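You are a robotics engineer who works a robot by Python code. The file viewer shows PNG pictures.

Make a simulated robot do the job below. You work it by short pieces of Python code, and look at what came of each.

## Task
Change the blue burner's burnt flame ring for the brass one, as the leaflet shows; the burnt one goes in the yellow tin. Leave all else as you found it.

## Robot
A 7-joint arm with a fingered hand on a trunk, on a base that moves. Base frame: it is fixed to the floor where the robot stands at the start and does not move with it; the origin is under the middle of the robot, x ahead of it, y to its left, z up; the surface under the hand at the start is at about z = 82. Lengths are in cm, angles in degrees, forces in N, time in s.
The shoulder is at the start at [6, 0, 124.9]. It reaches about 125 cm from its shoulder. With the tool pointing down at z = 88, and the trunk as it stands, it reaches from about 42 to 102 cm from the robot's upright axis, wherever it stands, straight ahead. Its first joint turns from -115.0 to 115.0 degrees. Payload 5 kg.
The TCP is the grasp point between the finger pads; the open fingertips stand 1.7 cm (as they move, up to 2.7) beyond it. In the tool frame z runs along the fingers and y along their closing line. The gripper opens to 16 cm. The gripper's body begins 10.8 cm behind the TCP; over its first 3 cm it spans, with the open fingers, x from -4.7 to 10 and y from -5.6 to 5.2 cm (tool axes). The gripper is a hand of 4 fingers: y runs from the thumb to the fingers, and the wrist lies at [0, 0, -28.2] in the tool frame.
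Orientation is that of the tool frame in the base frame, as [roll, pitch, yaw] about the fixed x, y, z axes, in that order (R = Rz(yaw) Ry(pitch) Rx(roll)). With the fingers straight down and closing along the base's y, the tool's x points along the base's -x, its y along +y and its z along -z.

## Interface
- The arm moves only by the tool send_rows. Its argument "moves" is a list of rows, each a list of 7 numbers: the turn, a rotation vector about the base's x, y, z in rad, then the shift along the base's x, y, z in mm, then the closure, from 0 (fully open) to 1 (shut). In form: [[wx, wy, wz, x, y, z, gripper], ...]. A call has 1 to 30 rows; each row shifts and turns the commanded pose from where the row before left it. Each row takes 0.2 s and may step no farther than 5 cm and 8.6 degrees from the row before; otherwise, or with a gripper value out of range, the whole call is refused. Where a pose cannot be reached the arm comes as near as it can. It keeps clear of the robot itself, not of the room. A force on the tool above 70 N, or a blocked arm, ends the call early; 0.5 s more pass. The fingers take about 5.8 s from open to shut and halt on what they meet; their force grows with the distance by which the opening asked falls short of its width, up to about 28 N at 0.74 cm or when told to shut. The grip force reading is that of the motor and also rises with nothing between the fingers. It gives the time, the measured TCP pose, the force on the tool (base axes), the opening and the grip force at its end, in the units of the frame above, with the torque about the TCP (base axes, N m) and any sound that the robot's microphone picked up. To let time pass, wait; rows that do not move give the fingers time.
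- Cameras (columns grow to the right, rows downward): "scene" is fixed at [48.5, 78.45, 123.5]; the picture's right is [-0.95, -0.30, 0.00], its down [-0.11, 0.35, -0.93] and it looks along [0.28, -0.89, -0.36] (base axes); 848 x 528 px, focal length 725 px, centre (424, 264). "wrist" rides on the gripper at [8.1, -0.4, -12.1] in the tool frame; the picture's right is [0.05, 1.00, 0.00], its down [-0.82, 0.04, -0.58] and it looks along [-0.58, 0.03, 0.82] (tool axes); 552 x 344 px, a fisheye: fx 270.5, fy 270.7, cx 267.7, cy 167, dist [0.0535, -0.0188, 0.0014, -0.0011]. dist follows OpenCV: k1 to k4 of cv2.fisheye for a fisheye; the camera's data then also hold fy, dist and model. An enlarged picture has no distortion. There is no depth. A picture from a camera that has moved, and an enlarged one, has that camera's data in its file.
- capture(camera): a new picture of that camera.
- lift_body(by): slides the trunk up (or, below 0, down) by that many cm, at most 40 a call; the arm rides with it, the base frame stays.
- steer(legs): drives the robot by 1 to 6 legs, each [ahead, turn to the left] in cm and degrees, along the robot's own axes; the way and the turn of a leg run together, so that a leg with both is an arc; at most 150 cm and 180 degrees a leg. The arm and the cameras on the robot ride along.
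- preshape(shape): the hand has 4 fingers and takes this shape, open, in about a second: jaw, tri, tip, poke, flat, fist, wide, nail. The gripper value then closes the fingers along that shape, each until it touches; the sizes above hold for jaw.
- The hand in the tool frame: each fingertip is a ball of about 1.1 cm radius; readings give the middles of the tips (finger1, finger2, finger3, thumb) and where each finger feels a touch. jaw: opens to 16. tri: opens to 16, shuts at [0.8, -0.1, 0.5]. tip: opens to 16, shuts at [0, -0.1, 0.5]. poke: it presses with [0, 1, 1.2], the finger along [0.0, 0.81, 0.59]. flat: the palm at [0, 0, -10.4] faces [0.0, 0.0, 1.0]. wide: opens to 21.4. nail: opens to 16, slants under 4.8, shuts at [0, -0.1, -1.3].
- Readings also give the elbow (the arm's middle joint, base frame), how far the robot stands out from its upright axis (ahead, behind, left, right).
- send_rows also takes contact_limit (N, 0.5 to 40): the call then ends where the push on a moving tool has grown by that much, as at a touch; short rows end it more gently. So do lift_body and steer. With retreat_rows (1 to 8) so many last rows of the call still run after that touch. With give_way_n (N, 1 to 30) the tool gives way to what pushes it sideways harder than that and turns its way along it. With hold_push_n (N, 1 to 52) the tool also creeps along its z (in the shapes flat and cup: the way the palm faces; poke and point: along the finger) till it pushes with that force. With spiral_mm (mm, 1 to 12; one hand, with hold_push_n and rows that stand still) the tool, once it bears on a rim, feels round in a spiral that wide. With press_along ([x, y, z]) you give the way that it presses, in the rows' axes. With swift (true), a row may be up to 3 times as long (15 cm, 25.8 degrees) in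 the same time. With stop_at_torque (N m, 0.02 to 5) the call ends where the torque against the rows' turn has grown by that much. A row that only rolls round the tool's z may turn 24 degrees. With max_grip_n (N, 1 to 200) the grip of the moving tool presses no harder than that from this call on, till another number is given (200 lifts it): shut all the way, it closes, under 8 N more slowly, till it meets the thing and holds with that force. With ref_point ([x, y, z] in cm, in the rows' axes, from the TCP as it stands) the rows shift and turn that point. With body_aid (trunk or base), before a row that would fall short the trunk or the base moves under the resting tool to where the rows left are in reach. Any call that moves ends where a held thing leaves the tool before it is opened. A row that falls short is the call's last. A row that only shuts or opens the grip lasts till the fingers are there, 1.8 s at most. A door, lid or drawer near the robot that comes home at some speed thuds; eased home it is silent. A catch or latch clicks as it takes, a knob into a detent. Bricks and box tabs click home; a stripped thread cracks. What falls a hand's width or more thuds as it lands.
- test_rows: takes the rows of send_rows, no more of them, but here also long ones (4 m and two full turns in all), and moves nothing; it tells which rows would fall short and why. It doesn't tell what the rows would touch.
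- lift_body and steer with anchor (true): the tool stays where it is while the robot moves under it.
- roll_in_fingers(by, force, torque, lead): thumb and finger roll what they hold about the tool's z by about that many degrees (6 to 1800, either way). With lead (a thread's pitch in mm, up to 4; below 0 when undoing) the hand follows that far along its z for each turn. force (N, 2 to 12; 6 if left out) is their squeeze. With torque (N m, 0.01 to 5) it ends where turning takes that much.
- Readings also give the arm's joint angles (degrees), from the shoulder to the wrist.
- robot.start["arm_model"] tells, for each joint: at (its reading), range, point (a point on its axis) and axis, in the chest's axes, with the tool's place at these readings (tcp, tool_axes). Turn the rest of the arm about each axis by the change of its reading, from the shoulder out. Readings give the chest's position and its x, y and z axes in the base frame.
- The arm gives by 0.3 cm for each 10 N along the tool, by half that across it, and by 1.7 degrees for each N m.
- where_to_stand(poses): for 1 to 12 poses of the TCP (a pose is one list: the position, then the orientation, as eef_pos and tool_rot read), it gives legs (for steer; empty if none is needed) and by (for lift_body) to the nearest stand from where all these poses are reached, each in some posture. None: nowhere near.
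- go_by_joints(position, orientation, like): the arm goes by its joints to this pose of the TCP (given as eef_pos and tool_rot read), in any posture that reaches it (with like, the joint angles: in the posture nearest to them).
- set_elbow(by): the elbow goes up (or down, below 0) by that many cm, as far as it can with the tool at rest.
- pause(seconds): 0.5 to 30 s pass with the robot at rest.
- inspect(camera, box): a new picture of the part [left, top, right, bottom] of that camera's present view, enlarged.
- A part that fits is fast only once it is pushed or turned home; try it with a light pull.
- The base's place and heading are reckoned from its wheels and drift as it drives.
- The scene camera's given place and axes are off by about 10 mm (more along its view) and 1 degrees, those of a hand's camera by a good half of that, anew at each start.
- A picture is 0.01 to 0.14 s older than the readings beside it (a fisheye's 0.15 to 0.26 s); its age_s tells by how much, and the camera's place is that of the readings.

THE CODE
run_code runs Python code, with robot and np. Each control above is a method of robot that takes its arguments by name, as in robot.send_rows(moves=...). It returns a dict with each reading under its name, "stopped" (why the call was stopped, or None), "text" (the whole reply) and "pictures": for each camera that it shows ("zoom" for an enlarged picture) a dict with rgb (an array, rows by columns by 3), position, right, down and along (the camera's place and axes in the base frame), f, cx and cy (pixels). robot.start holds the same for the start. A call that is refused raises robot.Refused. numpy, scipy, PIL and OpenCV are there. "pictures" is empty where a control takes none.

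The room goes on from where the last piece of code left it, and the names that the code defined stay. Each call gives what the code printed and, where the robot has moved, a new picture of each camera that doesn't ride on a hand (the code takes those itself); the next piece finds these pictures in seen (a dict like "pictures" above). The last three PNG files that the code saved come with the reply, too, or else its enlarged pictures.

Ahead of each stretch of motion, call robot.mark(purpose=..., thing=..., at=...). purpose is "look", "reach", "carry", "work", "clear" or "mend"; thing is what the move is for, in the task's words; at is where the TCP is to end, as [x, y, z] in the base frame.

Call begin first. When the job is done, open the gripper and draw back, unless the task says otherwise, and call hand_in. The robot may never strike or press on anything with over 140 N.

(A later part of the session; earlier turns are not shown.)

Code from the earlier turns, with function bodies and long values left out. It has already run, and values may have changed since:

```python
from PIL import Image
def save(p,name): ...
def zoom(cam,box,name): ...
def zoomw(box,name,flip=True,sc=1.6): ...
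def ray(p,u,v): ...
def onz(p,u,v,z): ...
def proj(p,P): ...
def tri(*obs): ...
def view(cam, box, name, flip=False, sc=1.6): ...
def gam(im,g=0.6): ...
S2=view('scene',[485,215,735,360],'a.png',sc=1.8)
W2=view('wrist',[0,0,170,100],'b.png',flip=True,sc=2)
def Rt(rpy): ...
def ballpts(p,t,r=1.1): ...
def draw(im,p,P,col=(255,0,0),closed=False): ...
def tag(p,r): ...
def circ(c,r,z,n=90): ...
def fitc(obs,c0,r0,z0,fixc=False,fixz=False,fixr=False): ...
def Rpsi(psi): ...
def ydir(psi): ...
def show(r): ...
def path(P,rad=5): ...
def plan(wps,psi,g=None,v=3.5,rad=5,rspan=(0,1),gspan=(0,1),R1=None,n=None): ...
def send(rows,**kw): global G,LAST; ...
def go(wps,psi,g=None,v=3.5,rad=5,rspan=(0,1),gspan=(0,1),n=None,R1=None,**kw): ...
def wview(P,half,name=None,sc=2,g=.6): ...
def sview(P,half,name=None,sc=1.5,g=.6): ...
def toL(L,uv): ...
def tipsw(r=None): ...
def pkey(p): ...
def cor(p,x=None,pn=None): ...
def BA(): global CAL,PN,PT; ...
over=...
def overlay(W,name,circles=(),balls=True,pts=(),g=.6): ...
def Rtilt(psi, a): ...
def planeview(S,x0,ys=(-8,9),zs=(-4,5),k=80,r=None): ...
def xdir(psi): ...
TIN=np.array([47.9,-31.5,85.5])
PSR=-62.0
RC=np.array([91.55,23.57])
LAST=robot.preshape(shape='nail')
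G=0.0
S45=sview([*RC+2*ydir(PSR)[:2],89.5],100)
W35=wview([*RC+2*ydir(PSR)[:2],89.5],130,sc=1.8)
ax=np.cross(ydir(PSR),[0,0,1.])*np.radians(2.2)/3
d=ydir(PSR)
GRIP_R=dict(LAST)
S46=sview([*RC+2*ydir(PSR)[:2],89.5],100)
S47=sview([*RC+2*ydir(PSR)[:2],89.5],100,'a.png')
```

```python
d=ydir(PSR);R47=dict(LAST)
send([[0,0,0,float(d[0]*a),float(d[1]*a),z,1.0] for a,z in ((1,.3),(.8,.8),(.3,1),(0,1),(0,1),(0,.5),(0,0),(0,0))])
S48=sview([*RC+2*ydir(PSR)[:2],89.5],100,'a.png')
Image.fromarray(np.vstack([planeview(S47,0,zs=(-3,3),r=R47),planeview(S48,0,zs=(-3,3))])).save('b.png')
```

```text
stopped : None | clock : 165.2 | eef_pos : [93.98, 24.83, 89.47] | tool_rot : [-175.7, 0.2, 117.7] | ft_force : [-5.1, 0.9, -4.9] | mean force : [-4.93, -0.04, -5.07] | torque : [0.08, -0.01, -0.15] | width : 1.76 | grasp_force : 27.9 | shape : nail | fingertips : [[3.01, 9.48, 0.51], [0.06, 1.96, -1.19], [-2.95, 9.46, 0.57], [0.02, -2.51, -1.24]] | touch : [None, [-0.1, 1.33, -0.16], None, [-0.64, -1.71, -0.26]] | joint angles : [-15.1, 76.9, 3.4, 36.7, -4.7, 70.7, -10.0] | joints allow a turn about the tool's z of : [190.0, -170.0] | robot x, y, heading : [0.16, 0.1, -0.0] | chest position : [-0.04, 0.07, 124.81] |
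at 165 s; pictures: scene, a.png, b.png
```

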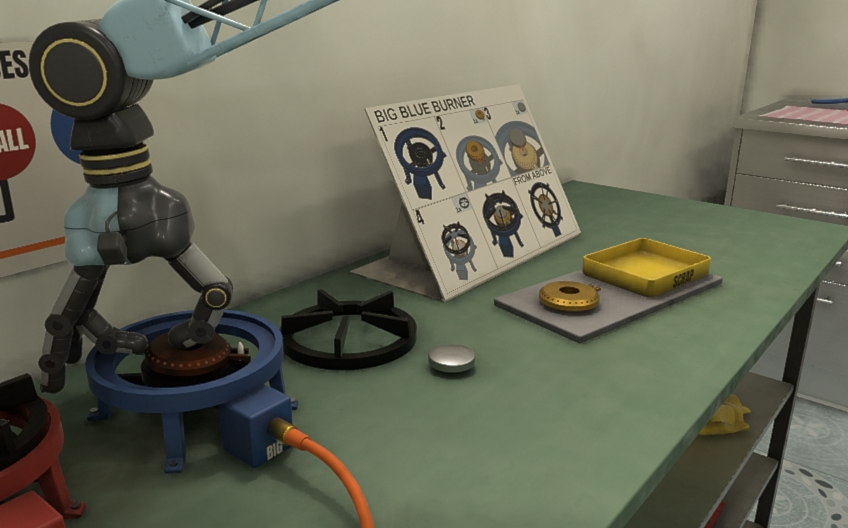

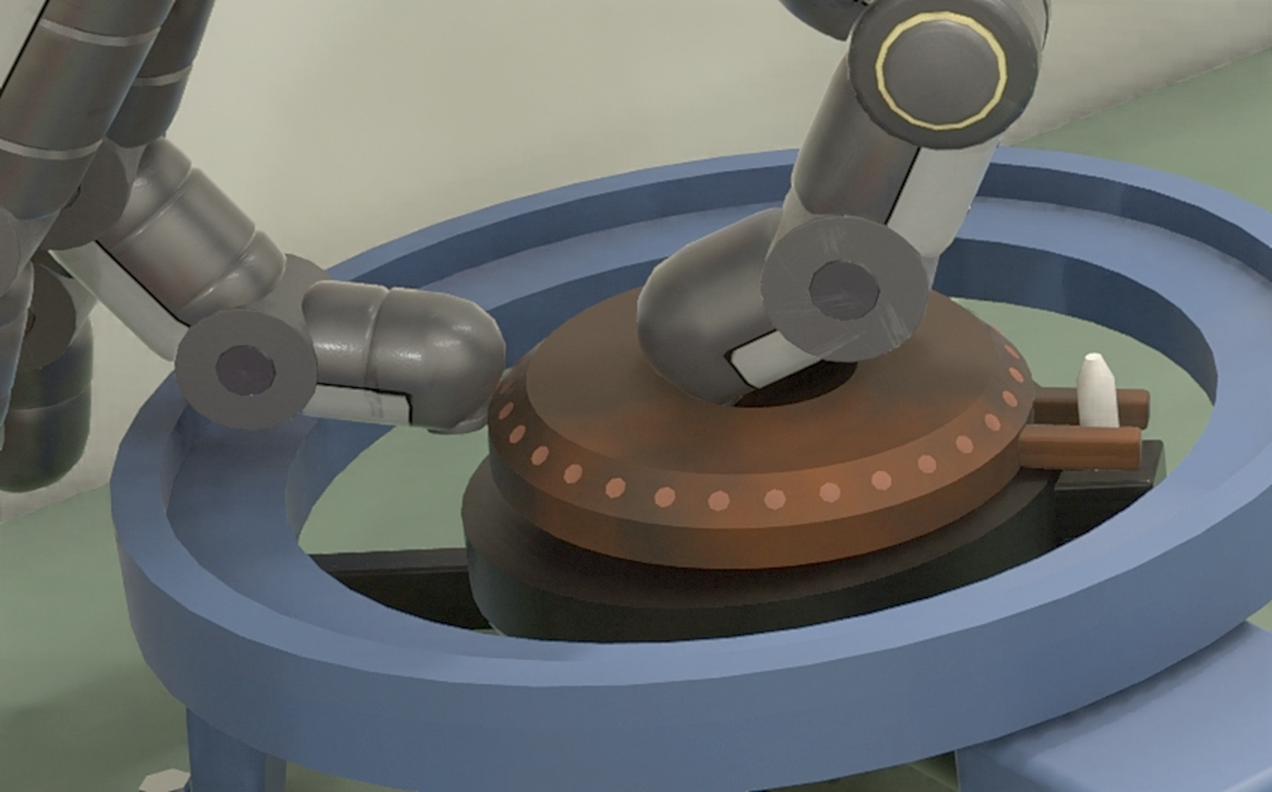

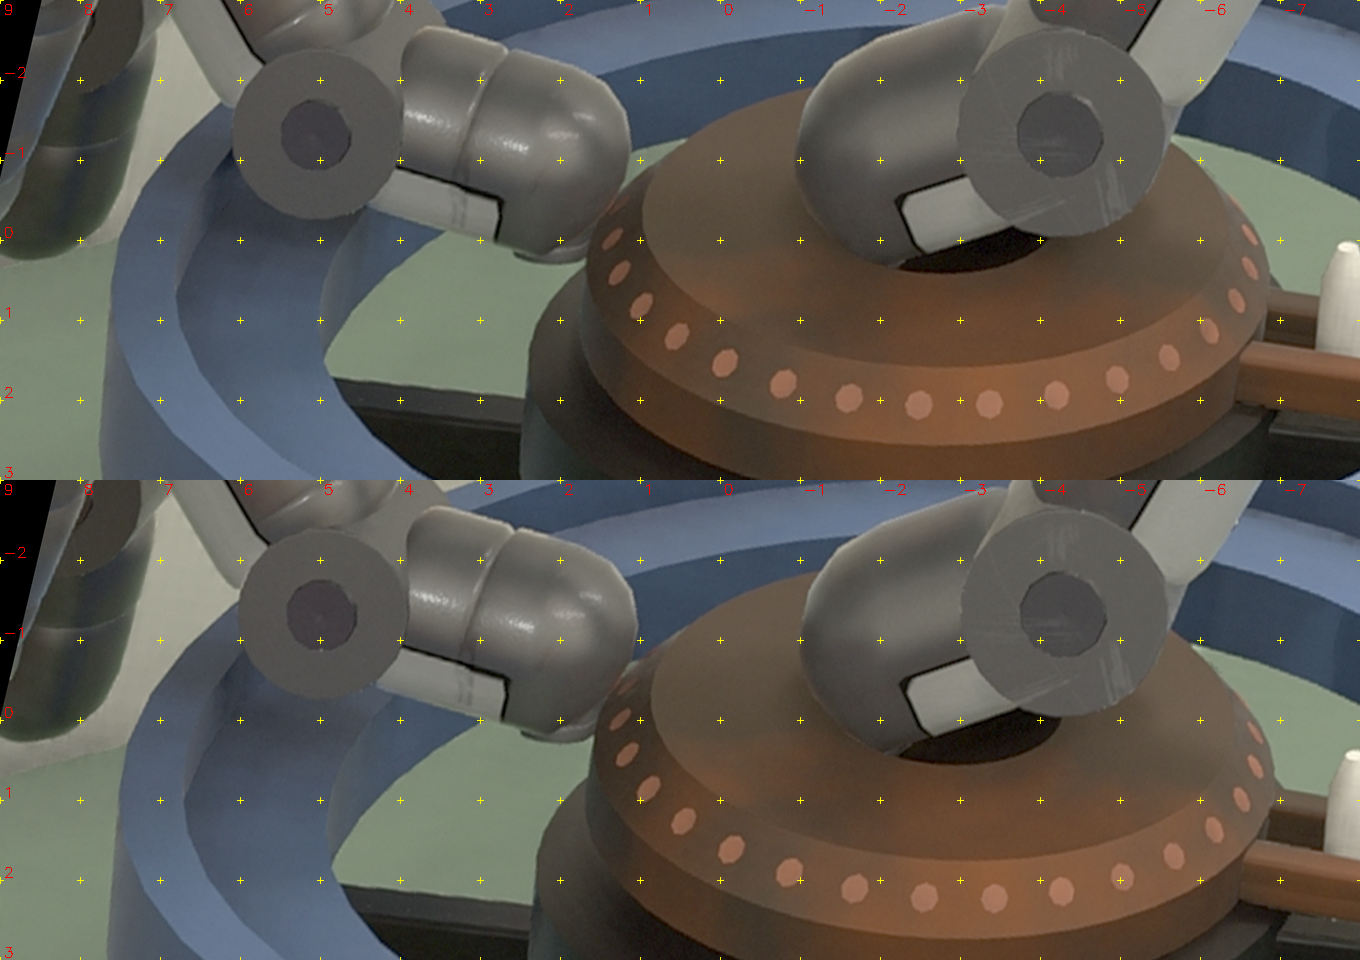

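```python
robot.mark(purpose='mend',thing='burnt flame ring, stand it on its spigot for a deeper grip',at=[95.1,25.5,89.4])
Y=ydir(PSR);X=xdir(PSR);A=np.cross(Y,[0,0,1.])
def row(rot=0,y=0,x=0,z=0,g=1.0): return [*map(float,A*np.radians(rot)),*map(float,Y*y+X*x+np.array([0,0,z])),g]
send([row(1.5,-.8,.8,0),row(1.5,-.4,.6,.6),row(1.5,-.3,0,1),row(1.5,-.3,0,1.2),row(1,-.2,0,1.2),row(.5,0,0,.6),row()])
R48=dict(LAST)
S49=sview([*RC+2*ydir(PSR)[:2],89.5],100,'a.png')
Image.fromarray(planeview(S49,0,zs=(-3,4))).save('b.png')
```

```text
stopped : None | clock : 166.8 | eef_pos : [93.83, 25.13, 90.07] | tool_rot : [176.9, 0.2, 117.6] | ft_force : [-0.9, 1.3, -2.6] | torque : [0.03, -0.04, -0.06] | width : 1.75 | grasp_force : 28.3 | shape : nail | fingertips : [[3.01, 9.48, 0.51], [0.0, 1.98, -1.14], [-2.95, 9.46, 0.57], [-0.02, -2.4, -1.25]] | touch : [None, [-0.09, 1.39, -0.05], None, [-0.6, -1.58, -0.22]] | joint angles : [-13.9, 69.2, 4.2, 52.4, -4.1, 55.4, -10.1] | joints allow a turn about the tool's z of : [200.0, -180.0] | robot x, y, heading : [0.16, 0.1, -0.0] | chest position : [-0.02, 0.08, 124.81] |
at 167 s; pictures: scene, a.png, b.png
```

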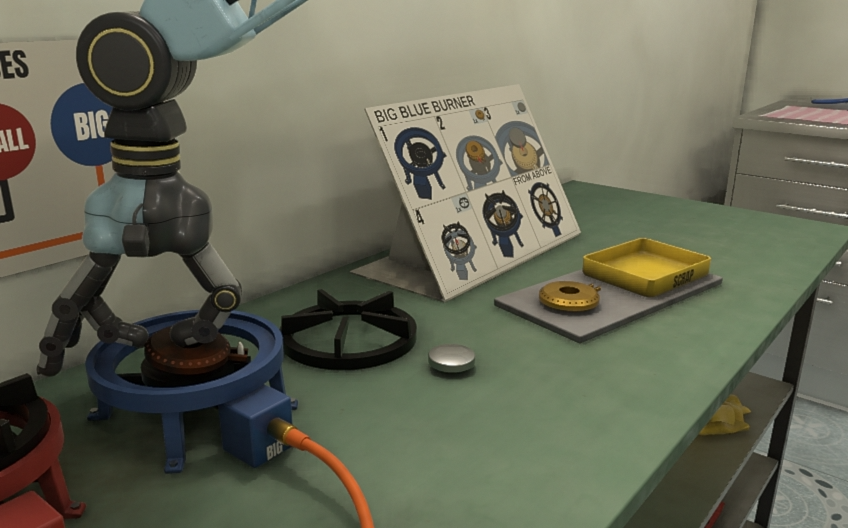

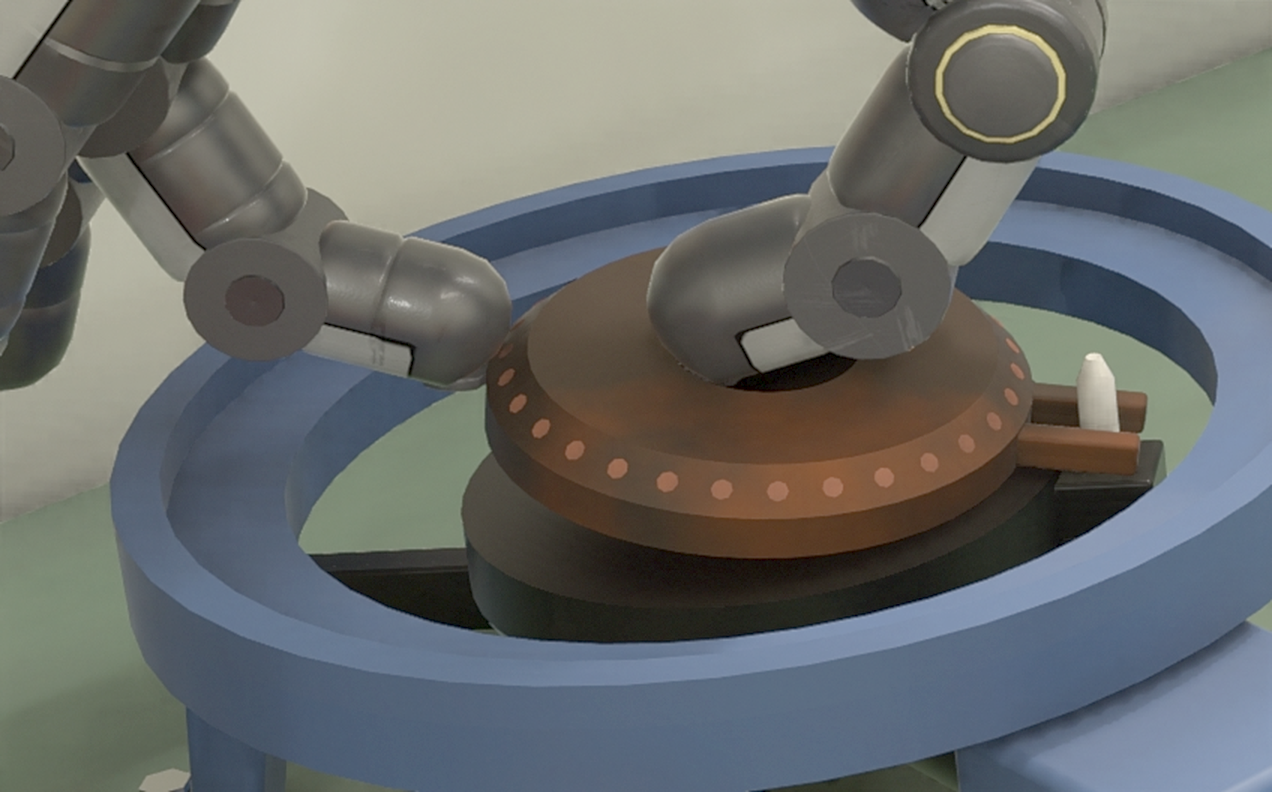

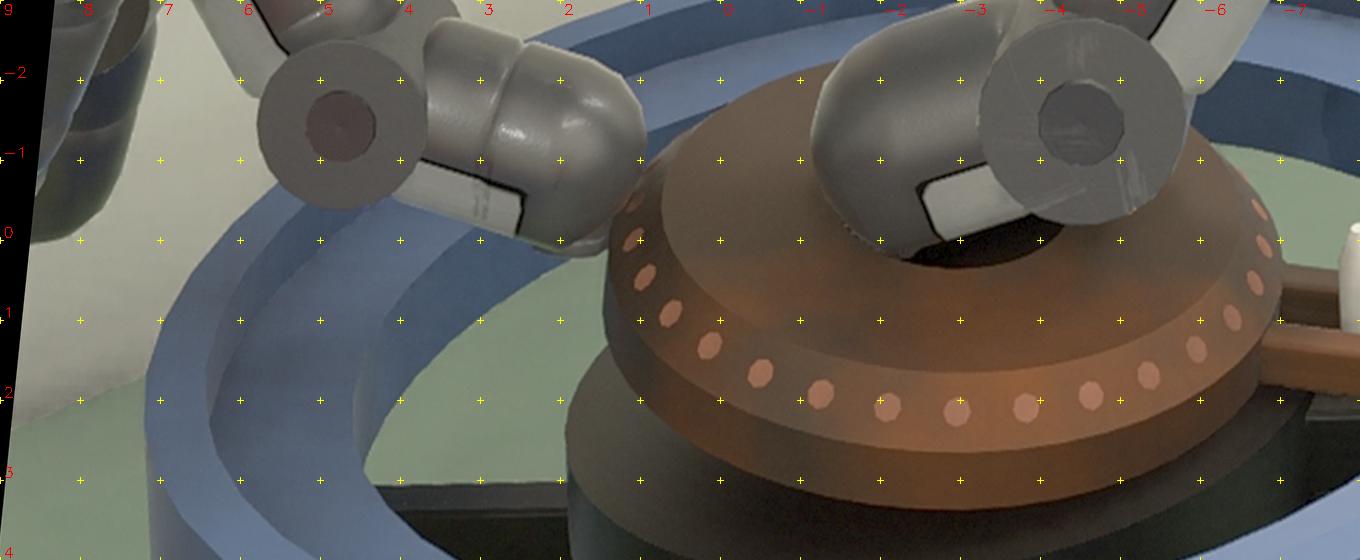

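```python
send([row(.4,1.2,0,.5),row(.4,1.8,0,.5),row(.4,2,0,.3),row(.3,2,0,0),row(0,2,0,0),row(0,2,0,0),row(0,1.6,0,0),row(0,1,0,0),row()],contact_limit=7)
S50=sview([*RC+2*ydir(PSR)[:2],89.5],100,'a.png')
Image.fromarray(planeview(S50,0,zs=(-3,4))).save('b.png')
```

```text
stopped : None | clock : 168.8 | eef_pos : [94.97, 25.56, 90.05] | tool_rot : [175.3, 0.3, 118.2] | ft_force : [0.3, 0.9, -1.7] | torque : [0.02, -0.02, 0.05] | width : 1.78 | grasp_force : 28.1 | shape : nail | fingertips : [[3.01, 9.48, 0.51], [-0.01, 2.15, -1.11], [-2.95, 9.46, 0.57], [-0.02, -2.37, -1.39]] | touch : [None, [-0.14, 1.35, -0.15], None, [-0.37, -1.49, -0.18]] | joint angles : [-13.9, 70.1, 4.4, 50.4, -4.1, 54.9, -10.6] | joints allow a turn about the tool's z of : [200.0, -180.0] | robot x, y, heading : [0.16, 0.1, -0.0] | chest position : [-0.03, 0.06, 124.82] |
at 169 s; pictures: scene, a.png, b.png
```

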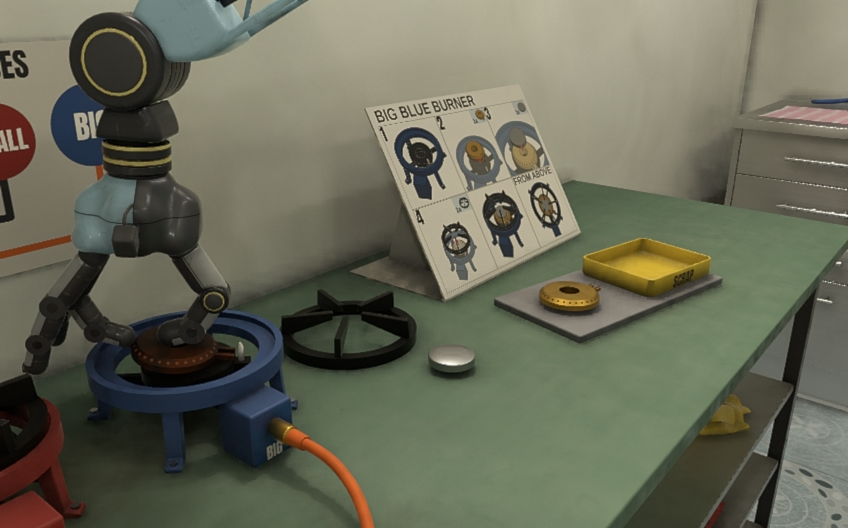

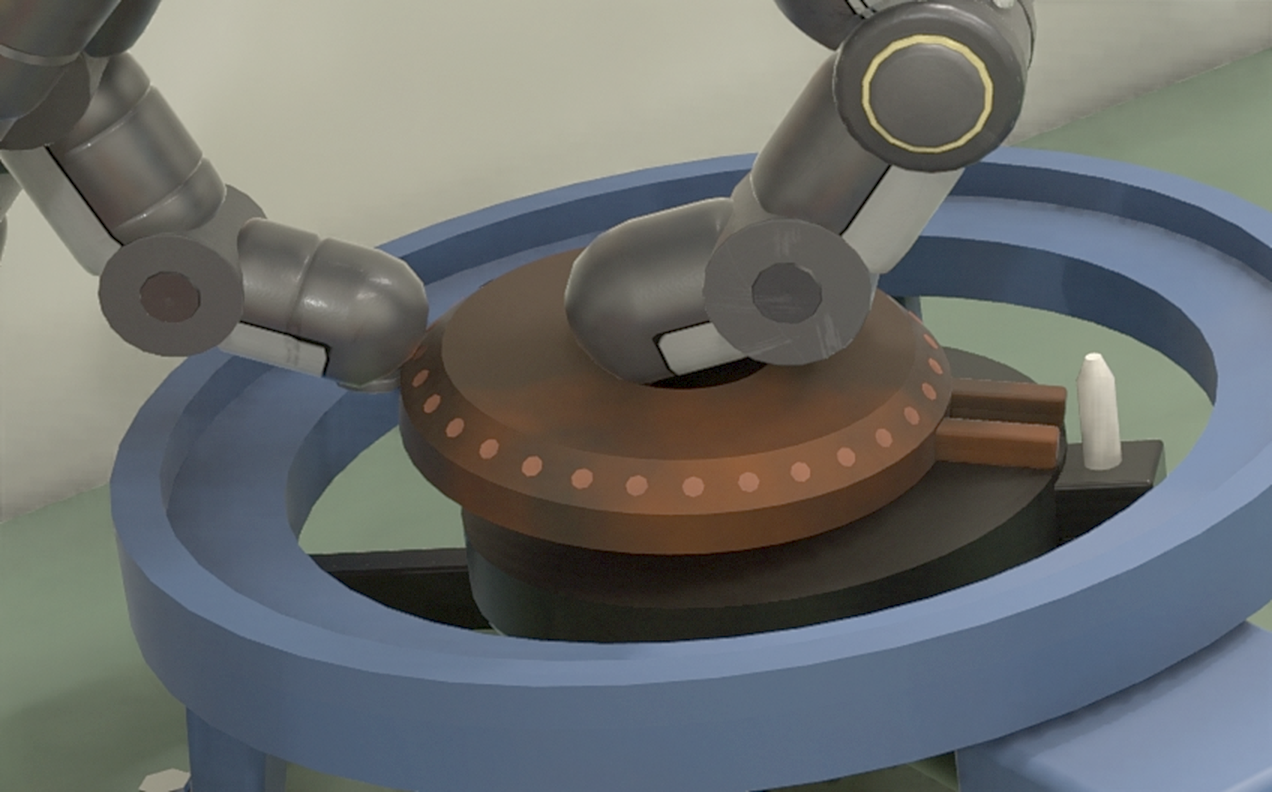

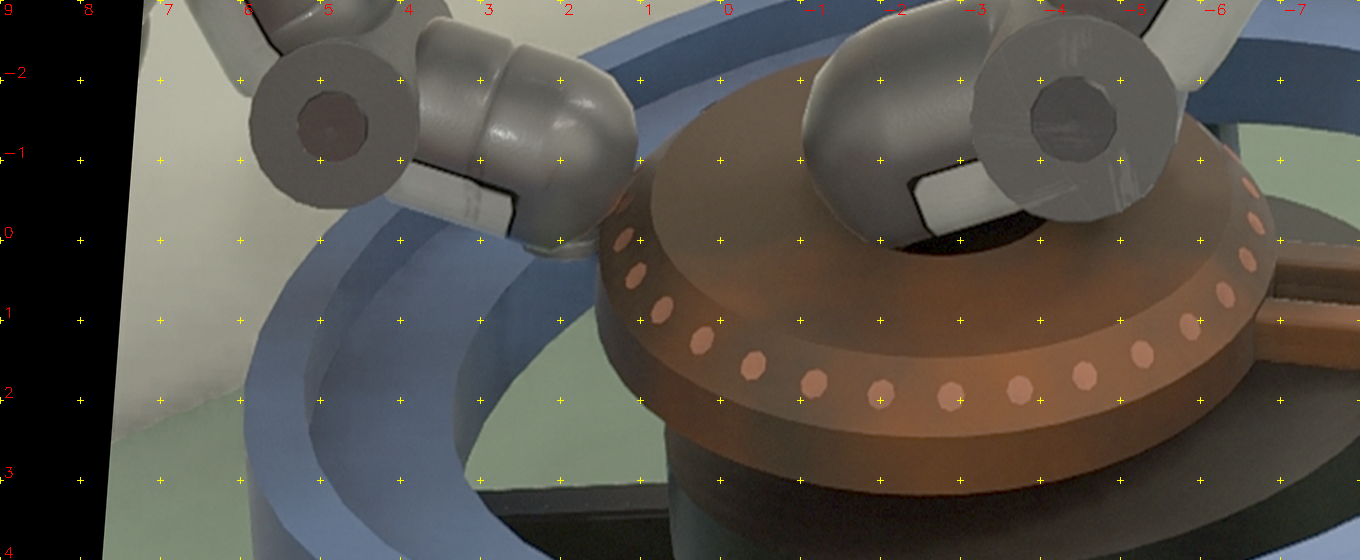

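```python
send([row(-1.4,.3,0,-1.1)]*5+[row(),row(g=.815)])
S51=sview([*RC+2*ydir(PSR)[:2],89.5],100,'a.png')
```

```text
stopped : None | clock : 171.4 | eef_pos : [95.21, 25.64, 89.7] | tool_rot : [-177.7, 0.0, 118.2] | ft_force : [1.0, 0.1, -0.1] | mean force : [0.05, 0.15, -0.47] | torque : [-0.01, -0.01, 0.0] | width : 2.94 | grasp_force : 0.1 | shape : nail | fingertips : [[2.97, 12.22, -1.33], [0.08, 2.56, -1.1], [-2.98, 12.37, -1.37], [-0.01, -2.8, -1.42]] | joint angles : [-15.0, 77.2, 3.9, 35.5, -4.5, 69.6, -10.6] | joints allow a turn about the tool's z of : [190.0, -170.0] | robot x, y, heading : [0.16, 0.1, -0.0] | chest position : [-0.05, 0.05, 124.82] |
at 171 s; pictures: scene, a.png
```

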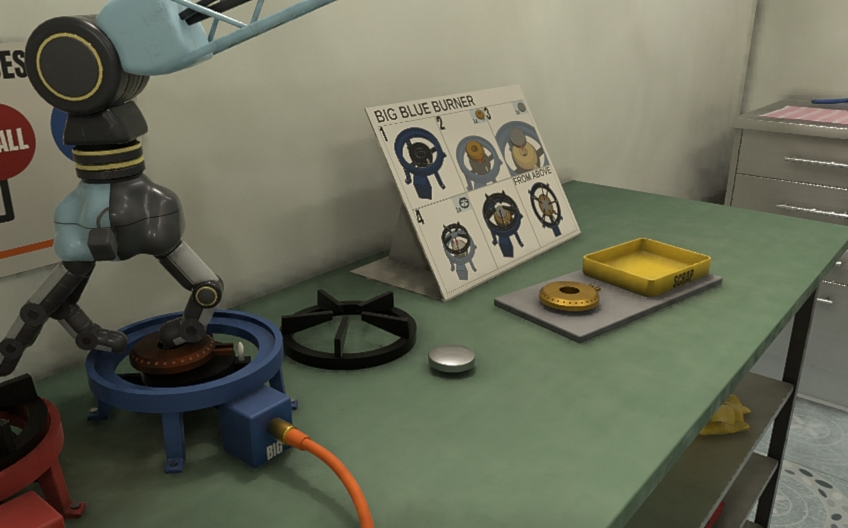

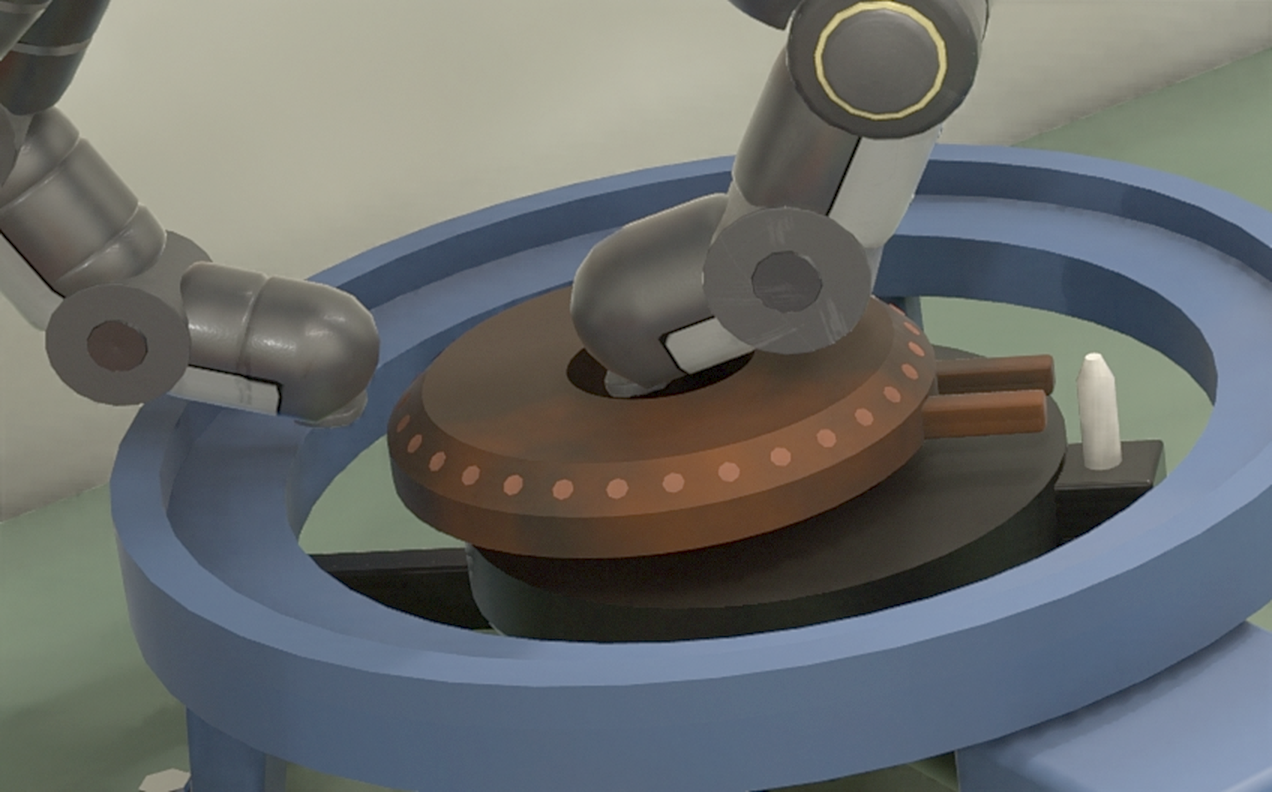

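```python
f=fitc([(S51,[(388,432),(420,483),(500,511),(580,517),(700,505),(830,462),(910,410),(935,362)])],[93,24.3],4.2,89.6,fixr=True);print(f)
f2=fitc([(S51,[(388,432),(420,483),(500,511),(580,517),(700,505),(830,462),(910,410),(935,362)])],[93,24.3],4.2,89.62,fixr=True,fixz=True);print(f2)
RC2=f2[0][:2];PS2=25.0
robot.mark(purpose='reach',thing='burnt flame ring',at=[float(RC2[0]),float(RC2[1]),89.8])
send([row(z=z,g=G) for z in (4,8,10,10,7,3)])
LAST=robot.preshape(shape='tip');G=0.0
go([[*RC2,94.2],[*RC2,92.6]],None,R1=Rtilt(PS2,1.5),g=0.425,n=19,rad=1,rspan=(0,.9),gspan=(0,.9))
print(tipsw())
W36=wview([*RC2,90],130,sc=2);overlay(W36,'a.png',[(RC2,4.2,89.62),(RC2,1.42,90.23)],pts=[PT['pin']])
```

```text
(array([93.11, 23.99,  4.2 , 89.35]), 0.015)
(array([92.78, 24.39,  4.2 , 89.62]), 0.021)
stopped : None | clock : 173.0 | eef_pos : [95.3, 25.62, 93.74] | tool_rot : [-177.8, 0.0, 118.2] | ft_force : [0.0, -0.8, -0.2] | torque : [0.0, 0.0, 0.0] | width : 2.97 | grasp_force : 0.0 | shape : nail | fingertips : [[2.95, 12.4, -1.47], [0.08, 2.56, -1.1], [-2.99, 12.52, -1.49], [-0.01, -2.8, -1.42]] | joint angles : [-14.9, 74.4, 3.9, 36.2, -4.4, 71.7, -10.6] | joints allow a turn about the tool's z of : [190.0, -170.0] | robot x, y, heading : [0.16, 0.1, -0.0] | chest position : [-0.04, 0.06, 124.81] | 
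stopped : None | clock : 178.2 | eef_pos : [92.77, 24.43, 92.68] | tool_rot : [178.7, -0.1, -155.4] | ft_force : [0.9, 0.5, 0.2] | torque : [0.0, -0.01, -0.01] | width : 9.17 | grasp_force : 0.1 | shape : tip | fingertips : [[2.97, 12.49, -1.48], [0.03, 5.54, 0.57], [-3.01, 12.34, -1.27], [0.03, -6.04, 0.34]] | joint angles : [-7.4, 69.2, 19.3, 51.3, -19.0, 62.3, -91.0] | joints allow a turn about the tool's z of : [290.0, -90.0] | robot x, y, heading : [0.16, 0.1, -0.0] | chest position : [-0.05, 0.05, 124.82] | 
[[84.89 34.52 94.45]
 [90.43 29.46 92.24]
 [90.39 36.88 94.22]
 [95.25 18.93 92.2 ]]
at 178 s; pictures: scene, a.png
```

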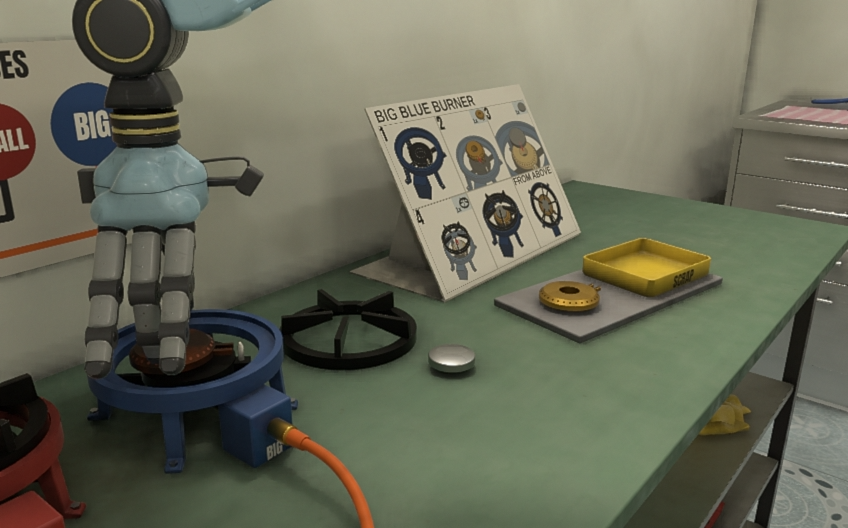

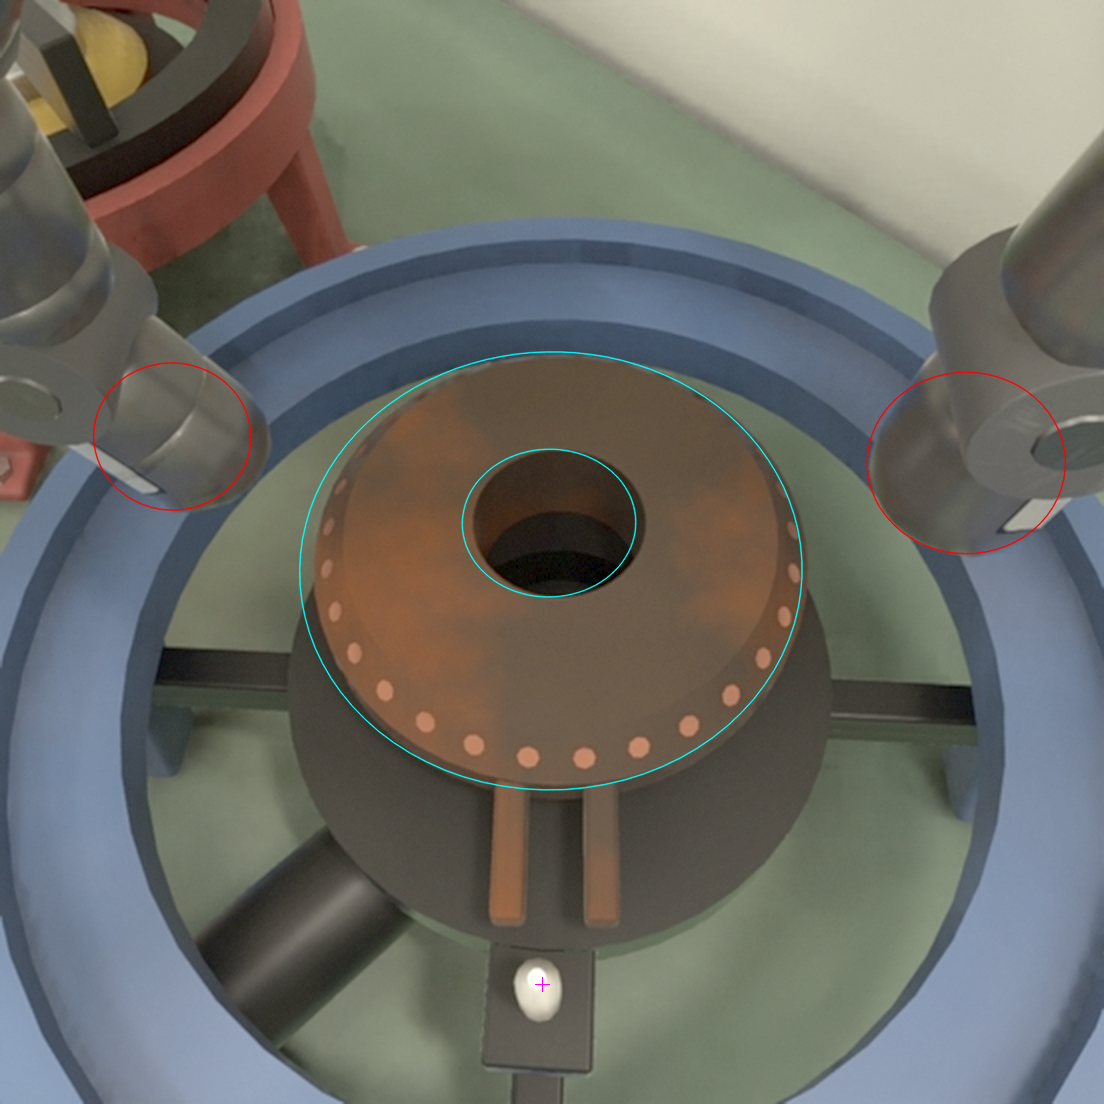

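```python
f=fitc([(S51,[(388,432),(420,483),(500,511),(580,517),(700,505),(830,462),(910,410),(935,362)]),(W36,[(314,570),(806,575),(560,355),(556,786),(400,730),(720,735)])],[93,24.3],4.2,89.6,fixr=True);print(f)
RC2=f[0][:2]
go([[*RC2,89.75]],None,R1=Rtilt(PS2,1.5),g=0.44,gspan=(0,.2),n=9,contact_limit=5)
print(tipsw())
send([[0,0,0,0,0,0,1.0]]*5)
GRIP_R=dict(LAST);print(tipsw())
W37=wview([*RC2,90],130,sc=1.6);overlay(W37,'a.png',[(RC2,4.2,f[0][3])],pts=[PT['pin']],balls=False)
S52=sview([*RC2,89.5],100,'b.png')
```

```text
(array([92.93, 24.26,  4.2 , 89.51]), 0.038)
stopped : None | clock : 180.5 | eef_pos : [92.94, 24.24, 89.85] | tool_rot : [178.3, -0.1, -155.0] | ft_force : [-0.8, 0.8, 0.3] | torque : [-0.03, -0.01, -0.02] | width : 8.89 | grasp_force : 0.2 | shape : tip | fingertips : [[3.1, 12.35, -1.31], [0.03, 5.54, 0.57], [-2.95, 11.74, -0.74], [0.04, -5.65, 0.38]] | touch : [None, None, None, [-0.18, -6.88, 0.55]] | joint angles : [-7.3, 71.6, 19.4, 50.2, -19.1, 61.1, -91.8] | joints allow a turn about the tool's z of : [290.0, -90.0] | robot x, y, heading : [0.16, 0.1, -0.0] | chest position : [-0.06, 0.03, 124.82] | 
[[84.93 34.08 91.53]
 [90.56 29.26 89.44]
 [90.67 36.1  90.93]
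 [95.28 19.11 89.3 ]]
stopped : None | clock : 182.2 | eef_pos : [92.95, 24.26, 89.8] | tool_rot : [178.3, -0.1, -154.8] | ft_force : [0.3, 0.2, -0.4] | mean force : [-0.27, 0.51, 0.06] | torque : [0.02, 0.05, -0.07] | width : 7.57 | grasp_force : 27.9 | shape : tip | fingertips : [[3.03, 10.42, 0.13], [0.0, 4.89, 0.63], [-3.01, 10.44, 0.1], [-0.02, -5.09, 0.34]] | touch : [[2.93, 9.4, 0.3], [0.2, 4.23, 0.62], None, [-0.15, -4.18, 0.45]] | joint angles : [-7.2, 71.6, 19.4, 50.2, -19.1, 61.1, -91.9] | joints allow a turn about the tool's z of : [290.0, -90.0] | robot x, y, heading : [0.16, 0.1, -0.0] | chest position : [-0.04, 0.06, 124.82] | 
[[85.77 32.4  89.98]
 [90.86 28.7  89.32]
 [91.23 34.99 90.  ]
 [95.13 19.67 89.31]]
at 182 s; pictures: scene, a.png, b.png
```

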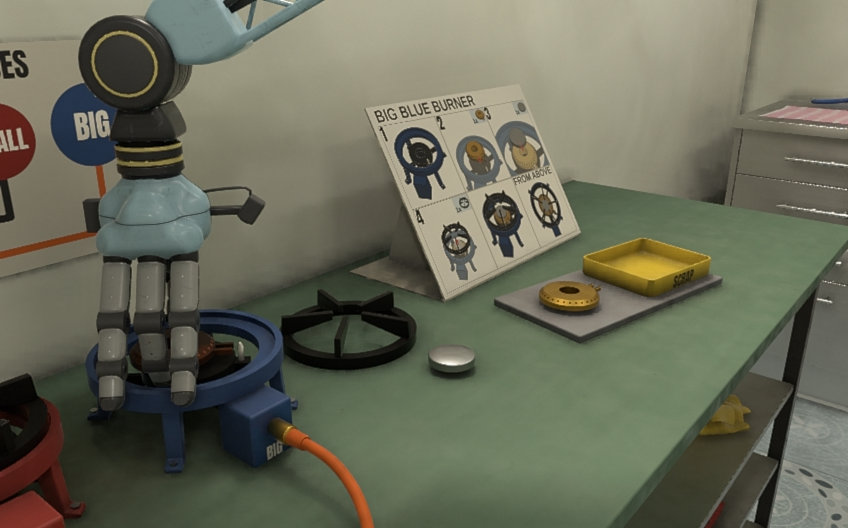

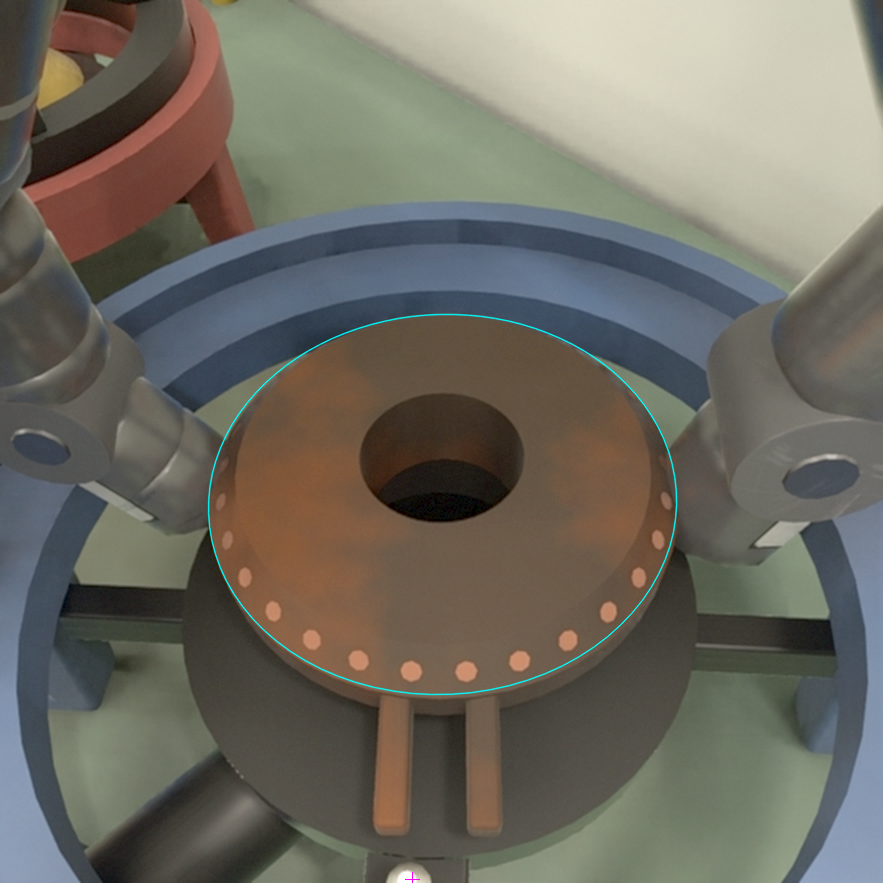

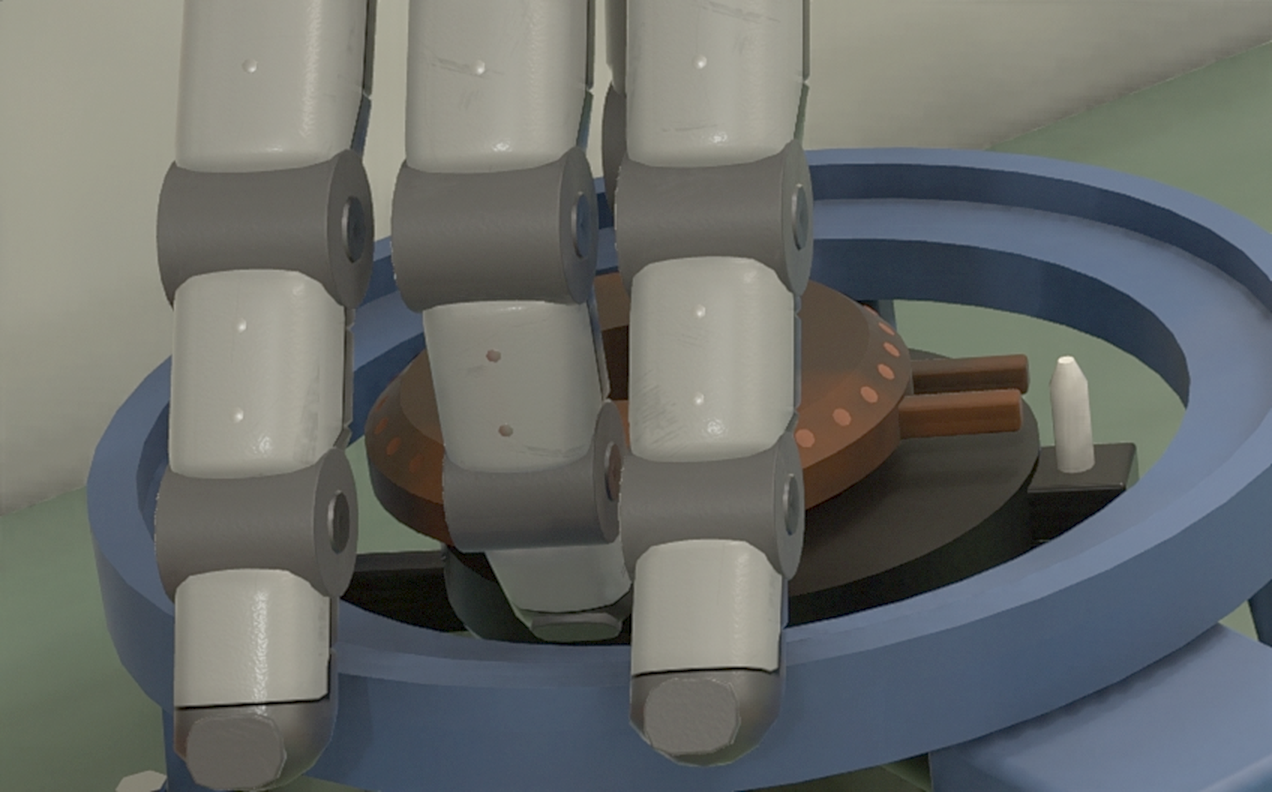

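```python
robot.mark(purpose='carry',thing='burnt flame ring, to the yellow tin',at=TIN.tolist())
Wa=tag(view('wrist',[140,20,420,300],None,flip=True,sc=1.8),LAST)
send([[0,0,0,0,0,d,1.0] for d in (1,1.5,2,3,3,3,2,1)]+[[0,0,0,0,0,0,1.0]]*2)
Wb=tag(view('wrist',[140,20,420,300],None,flip=True,sc=1.8),LAST)
over(Wa,Wb,'a.png')
S53=sview([*RC2,89.5],100,'b.png')
q=cor(S2)
def isect(a,b,c,d):
    l1=np.cross([*a,1],[*b,1]);l2=np.cross([*c,1],[*d,1]);x=np.cross(l1,l2);return x[:2]/x[2]
E=[((650,267),(920,183)),((1020,185),(1330,275)),((1340,318),(1060,420)),((980,423),(640,310))]
cs=np.array([onz(q,*isect(*E[i],*E[(i+1)%4]),85.8) for i in range(4)]);print(cs,cs.mean(0),np.linalg.norm(cs-np.roll(cs,1,0),axis=1))
for a,b in [((604,290),(582,268)),((1017,429),(583,563))]: print('tin',tri((cor(S2),*a),(cor(W2),*b)))
print({k:PT[k] for k in ('hole','f1','f2','t1','t2','t3','lf')})
```

```text
stopped : None | clock : 184.3 | eef_pos : [92.74, 24.22, 91.41] | tool_rot : [178.3, -0.1, -154.9] | ft_force : [1.1, 0.3, -3.2] | mean force : [-0.37, 0.39, -2.97] | torque : [-0.02, 0.01, 0.0] | width : 7.57 | grasp_force : 27.7 | shape : tip | fingertips : [[3.01, 10.18, 0.24], [0.0, 4.89, 0.63], [-3.03, 10.24, 0.1], [-0.02, -5.09, 0.34]] | touch : [None, [0.21, 4.14, 0.64], None, [-0.08, -4.17, 0.46]] | joint angles : [-7.1, 70.3, 19.5, 50.8, -19.0, 61.8, -91.8] | joints allow a turn about the tool's z of : [290.0, -90.0] | robot x, y, heading : [0.16, 0.1, -0.0] | chest position : [-0.03, 0.06, 124.82] | 
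[[ 48.89 -41.58  85.8 ]
 [ 37.98 -34.37  85.8 ]
 [ 46.85 -21.2   85.8 ]
 [ 57.75 -28.18  85.8 ]] [ 47.86 -31.33  85.8 ] [16.06 13.08 15.88 12.95]
tin (array([ 57.07, -28.24,  85.84]), [0.04, 0.04])
tin (array([ 46.86, -21.83,  85.72]), [0.01, 0.01])
{'hole': array([ 57.65, -16.34,  84.85]), 'f1': array([ 54.96, -21.54,  84.2 ]), 'f2': array([ 53.87, -20.93,  84.16]), 't1': array([ 68.05, -14.78,  82.68]), 't2': array([54.8 , -6.19, 82.66]), 't3': array([ 36.36, -34.78,  82.67]), 'lf': array([ 60.33, -53.32,  82.03])}
at 184 s; pictures: scene, a.png, b.png
```

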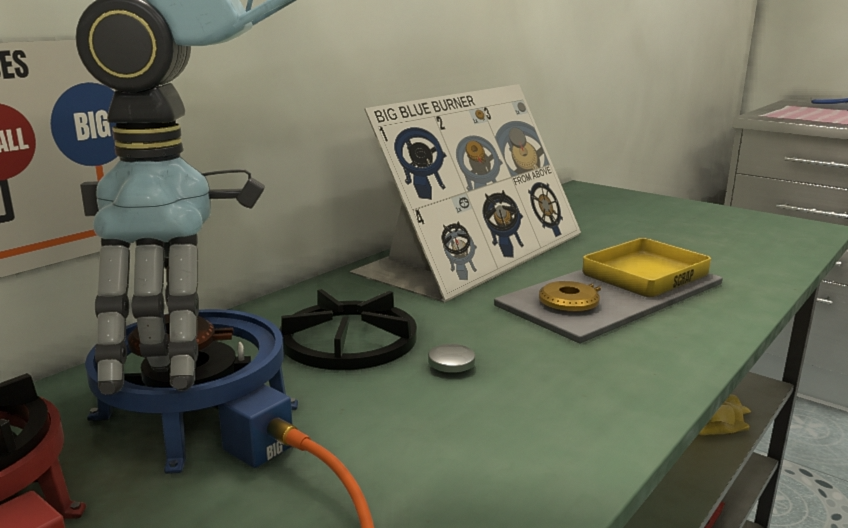

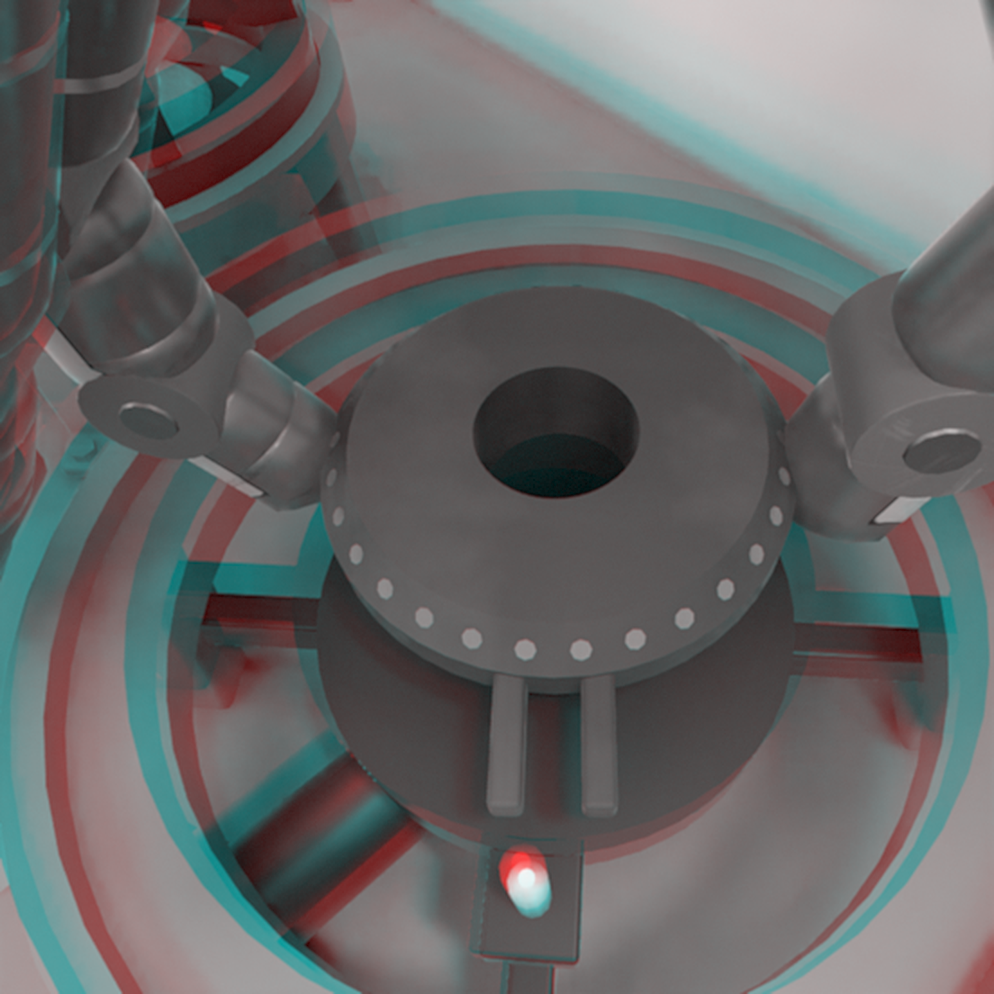

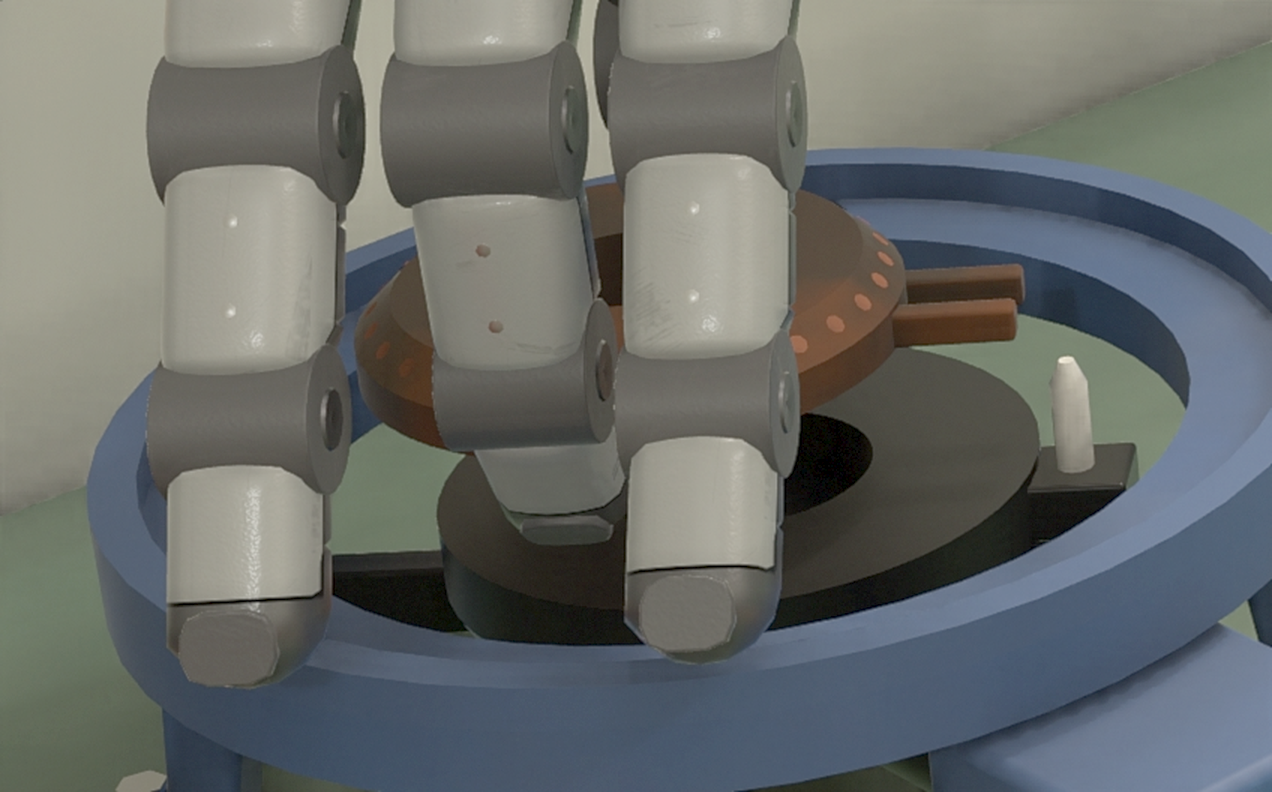

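```python
print(LAST['text'])
S_now=view('scene',[0,0,848,528],'s_now.png',sc=1.5)
```

```text
clock: 184.3
eef_pos: [92.74, 24.22, 91.41]
tool_rot: [178.3, -0.1, -154.9]
ft_force: [1.1, 0.3, -3.2]
mean force: [-0.37, 0.39, -2.97]
torque: [-0.02, 0.01, 0.0]
width: 7.57
grasp_force: 27.7
shape: tip
fingertips: [[3.01, 10.18, 0.24], [0.0, 4.89, 0.63], [-3.03, 10.24, 0.1], [-0.02, -5.09, 0.34]]
touch: [-, [0.21, 4.14, 0.64], -, [-0.08, -4.17, 0.46]]
joint angles: [-7.1, 70.3, 19.5, 50.8, -19.0, 61.8, -91.8]
elbow: [53.77, 7.42, 137.65]
joints allow a turn about the tool's z of: [290.0, -90.0]
trunk travel left (down, up): [-60.3, 38.7]
robot x, y, heading: [0.16, 0.1, -0.0]
stands out: [99.5, 31.0, 36.5, 35.0]
chest position: [-0.03, 0.06, 124.82]
chest axes: [[1.0, 0.0, -0.0003], [0.0, 1.0, -0.0002], [0.0003, 0.0002, 1.0]]
at 184 s; pictures: s_now.png
```

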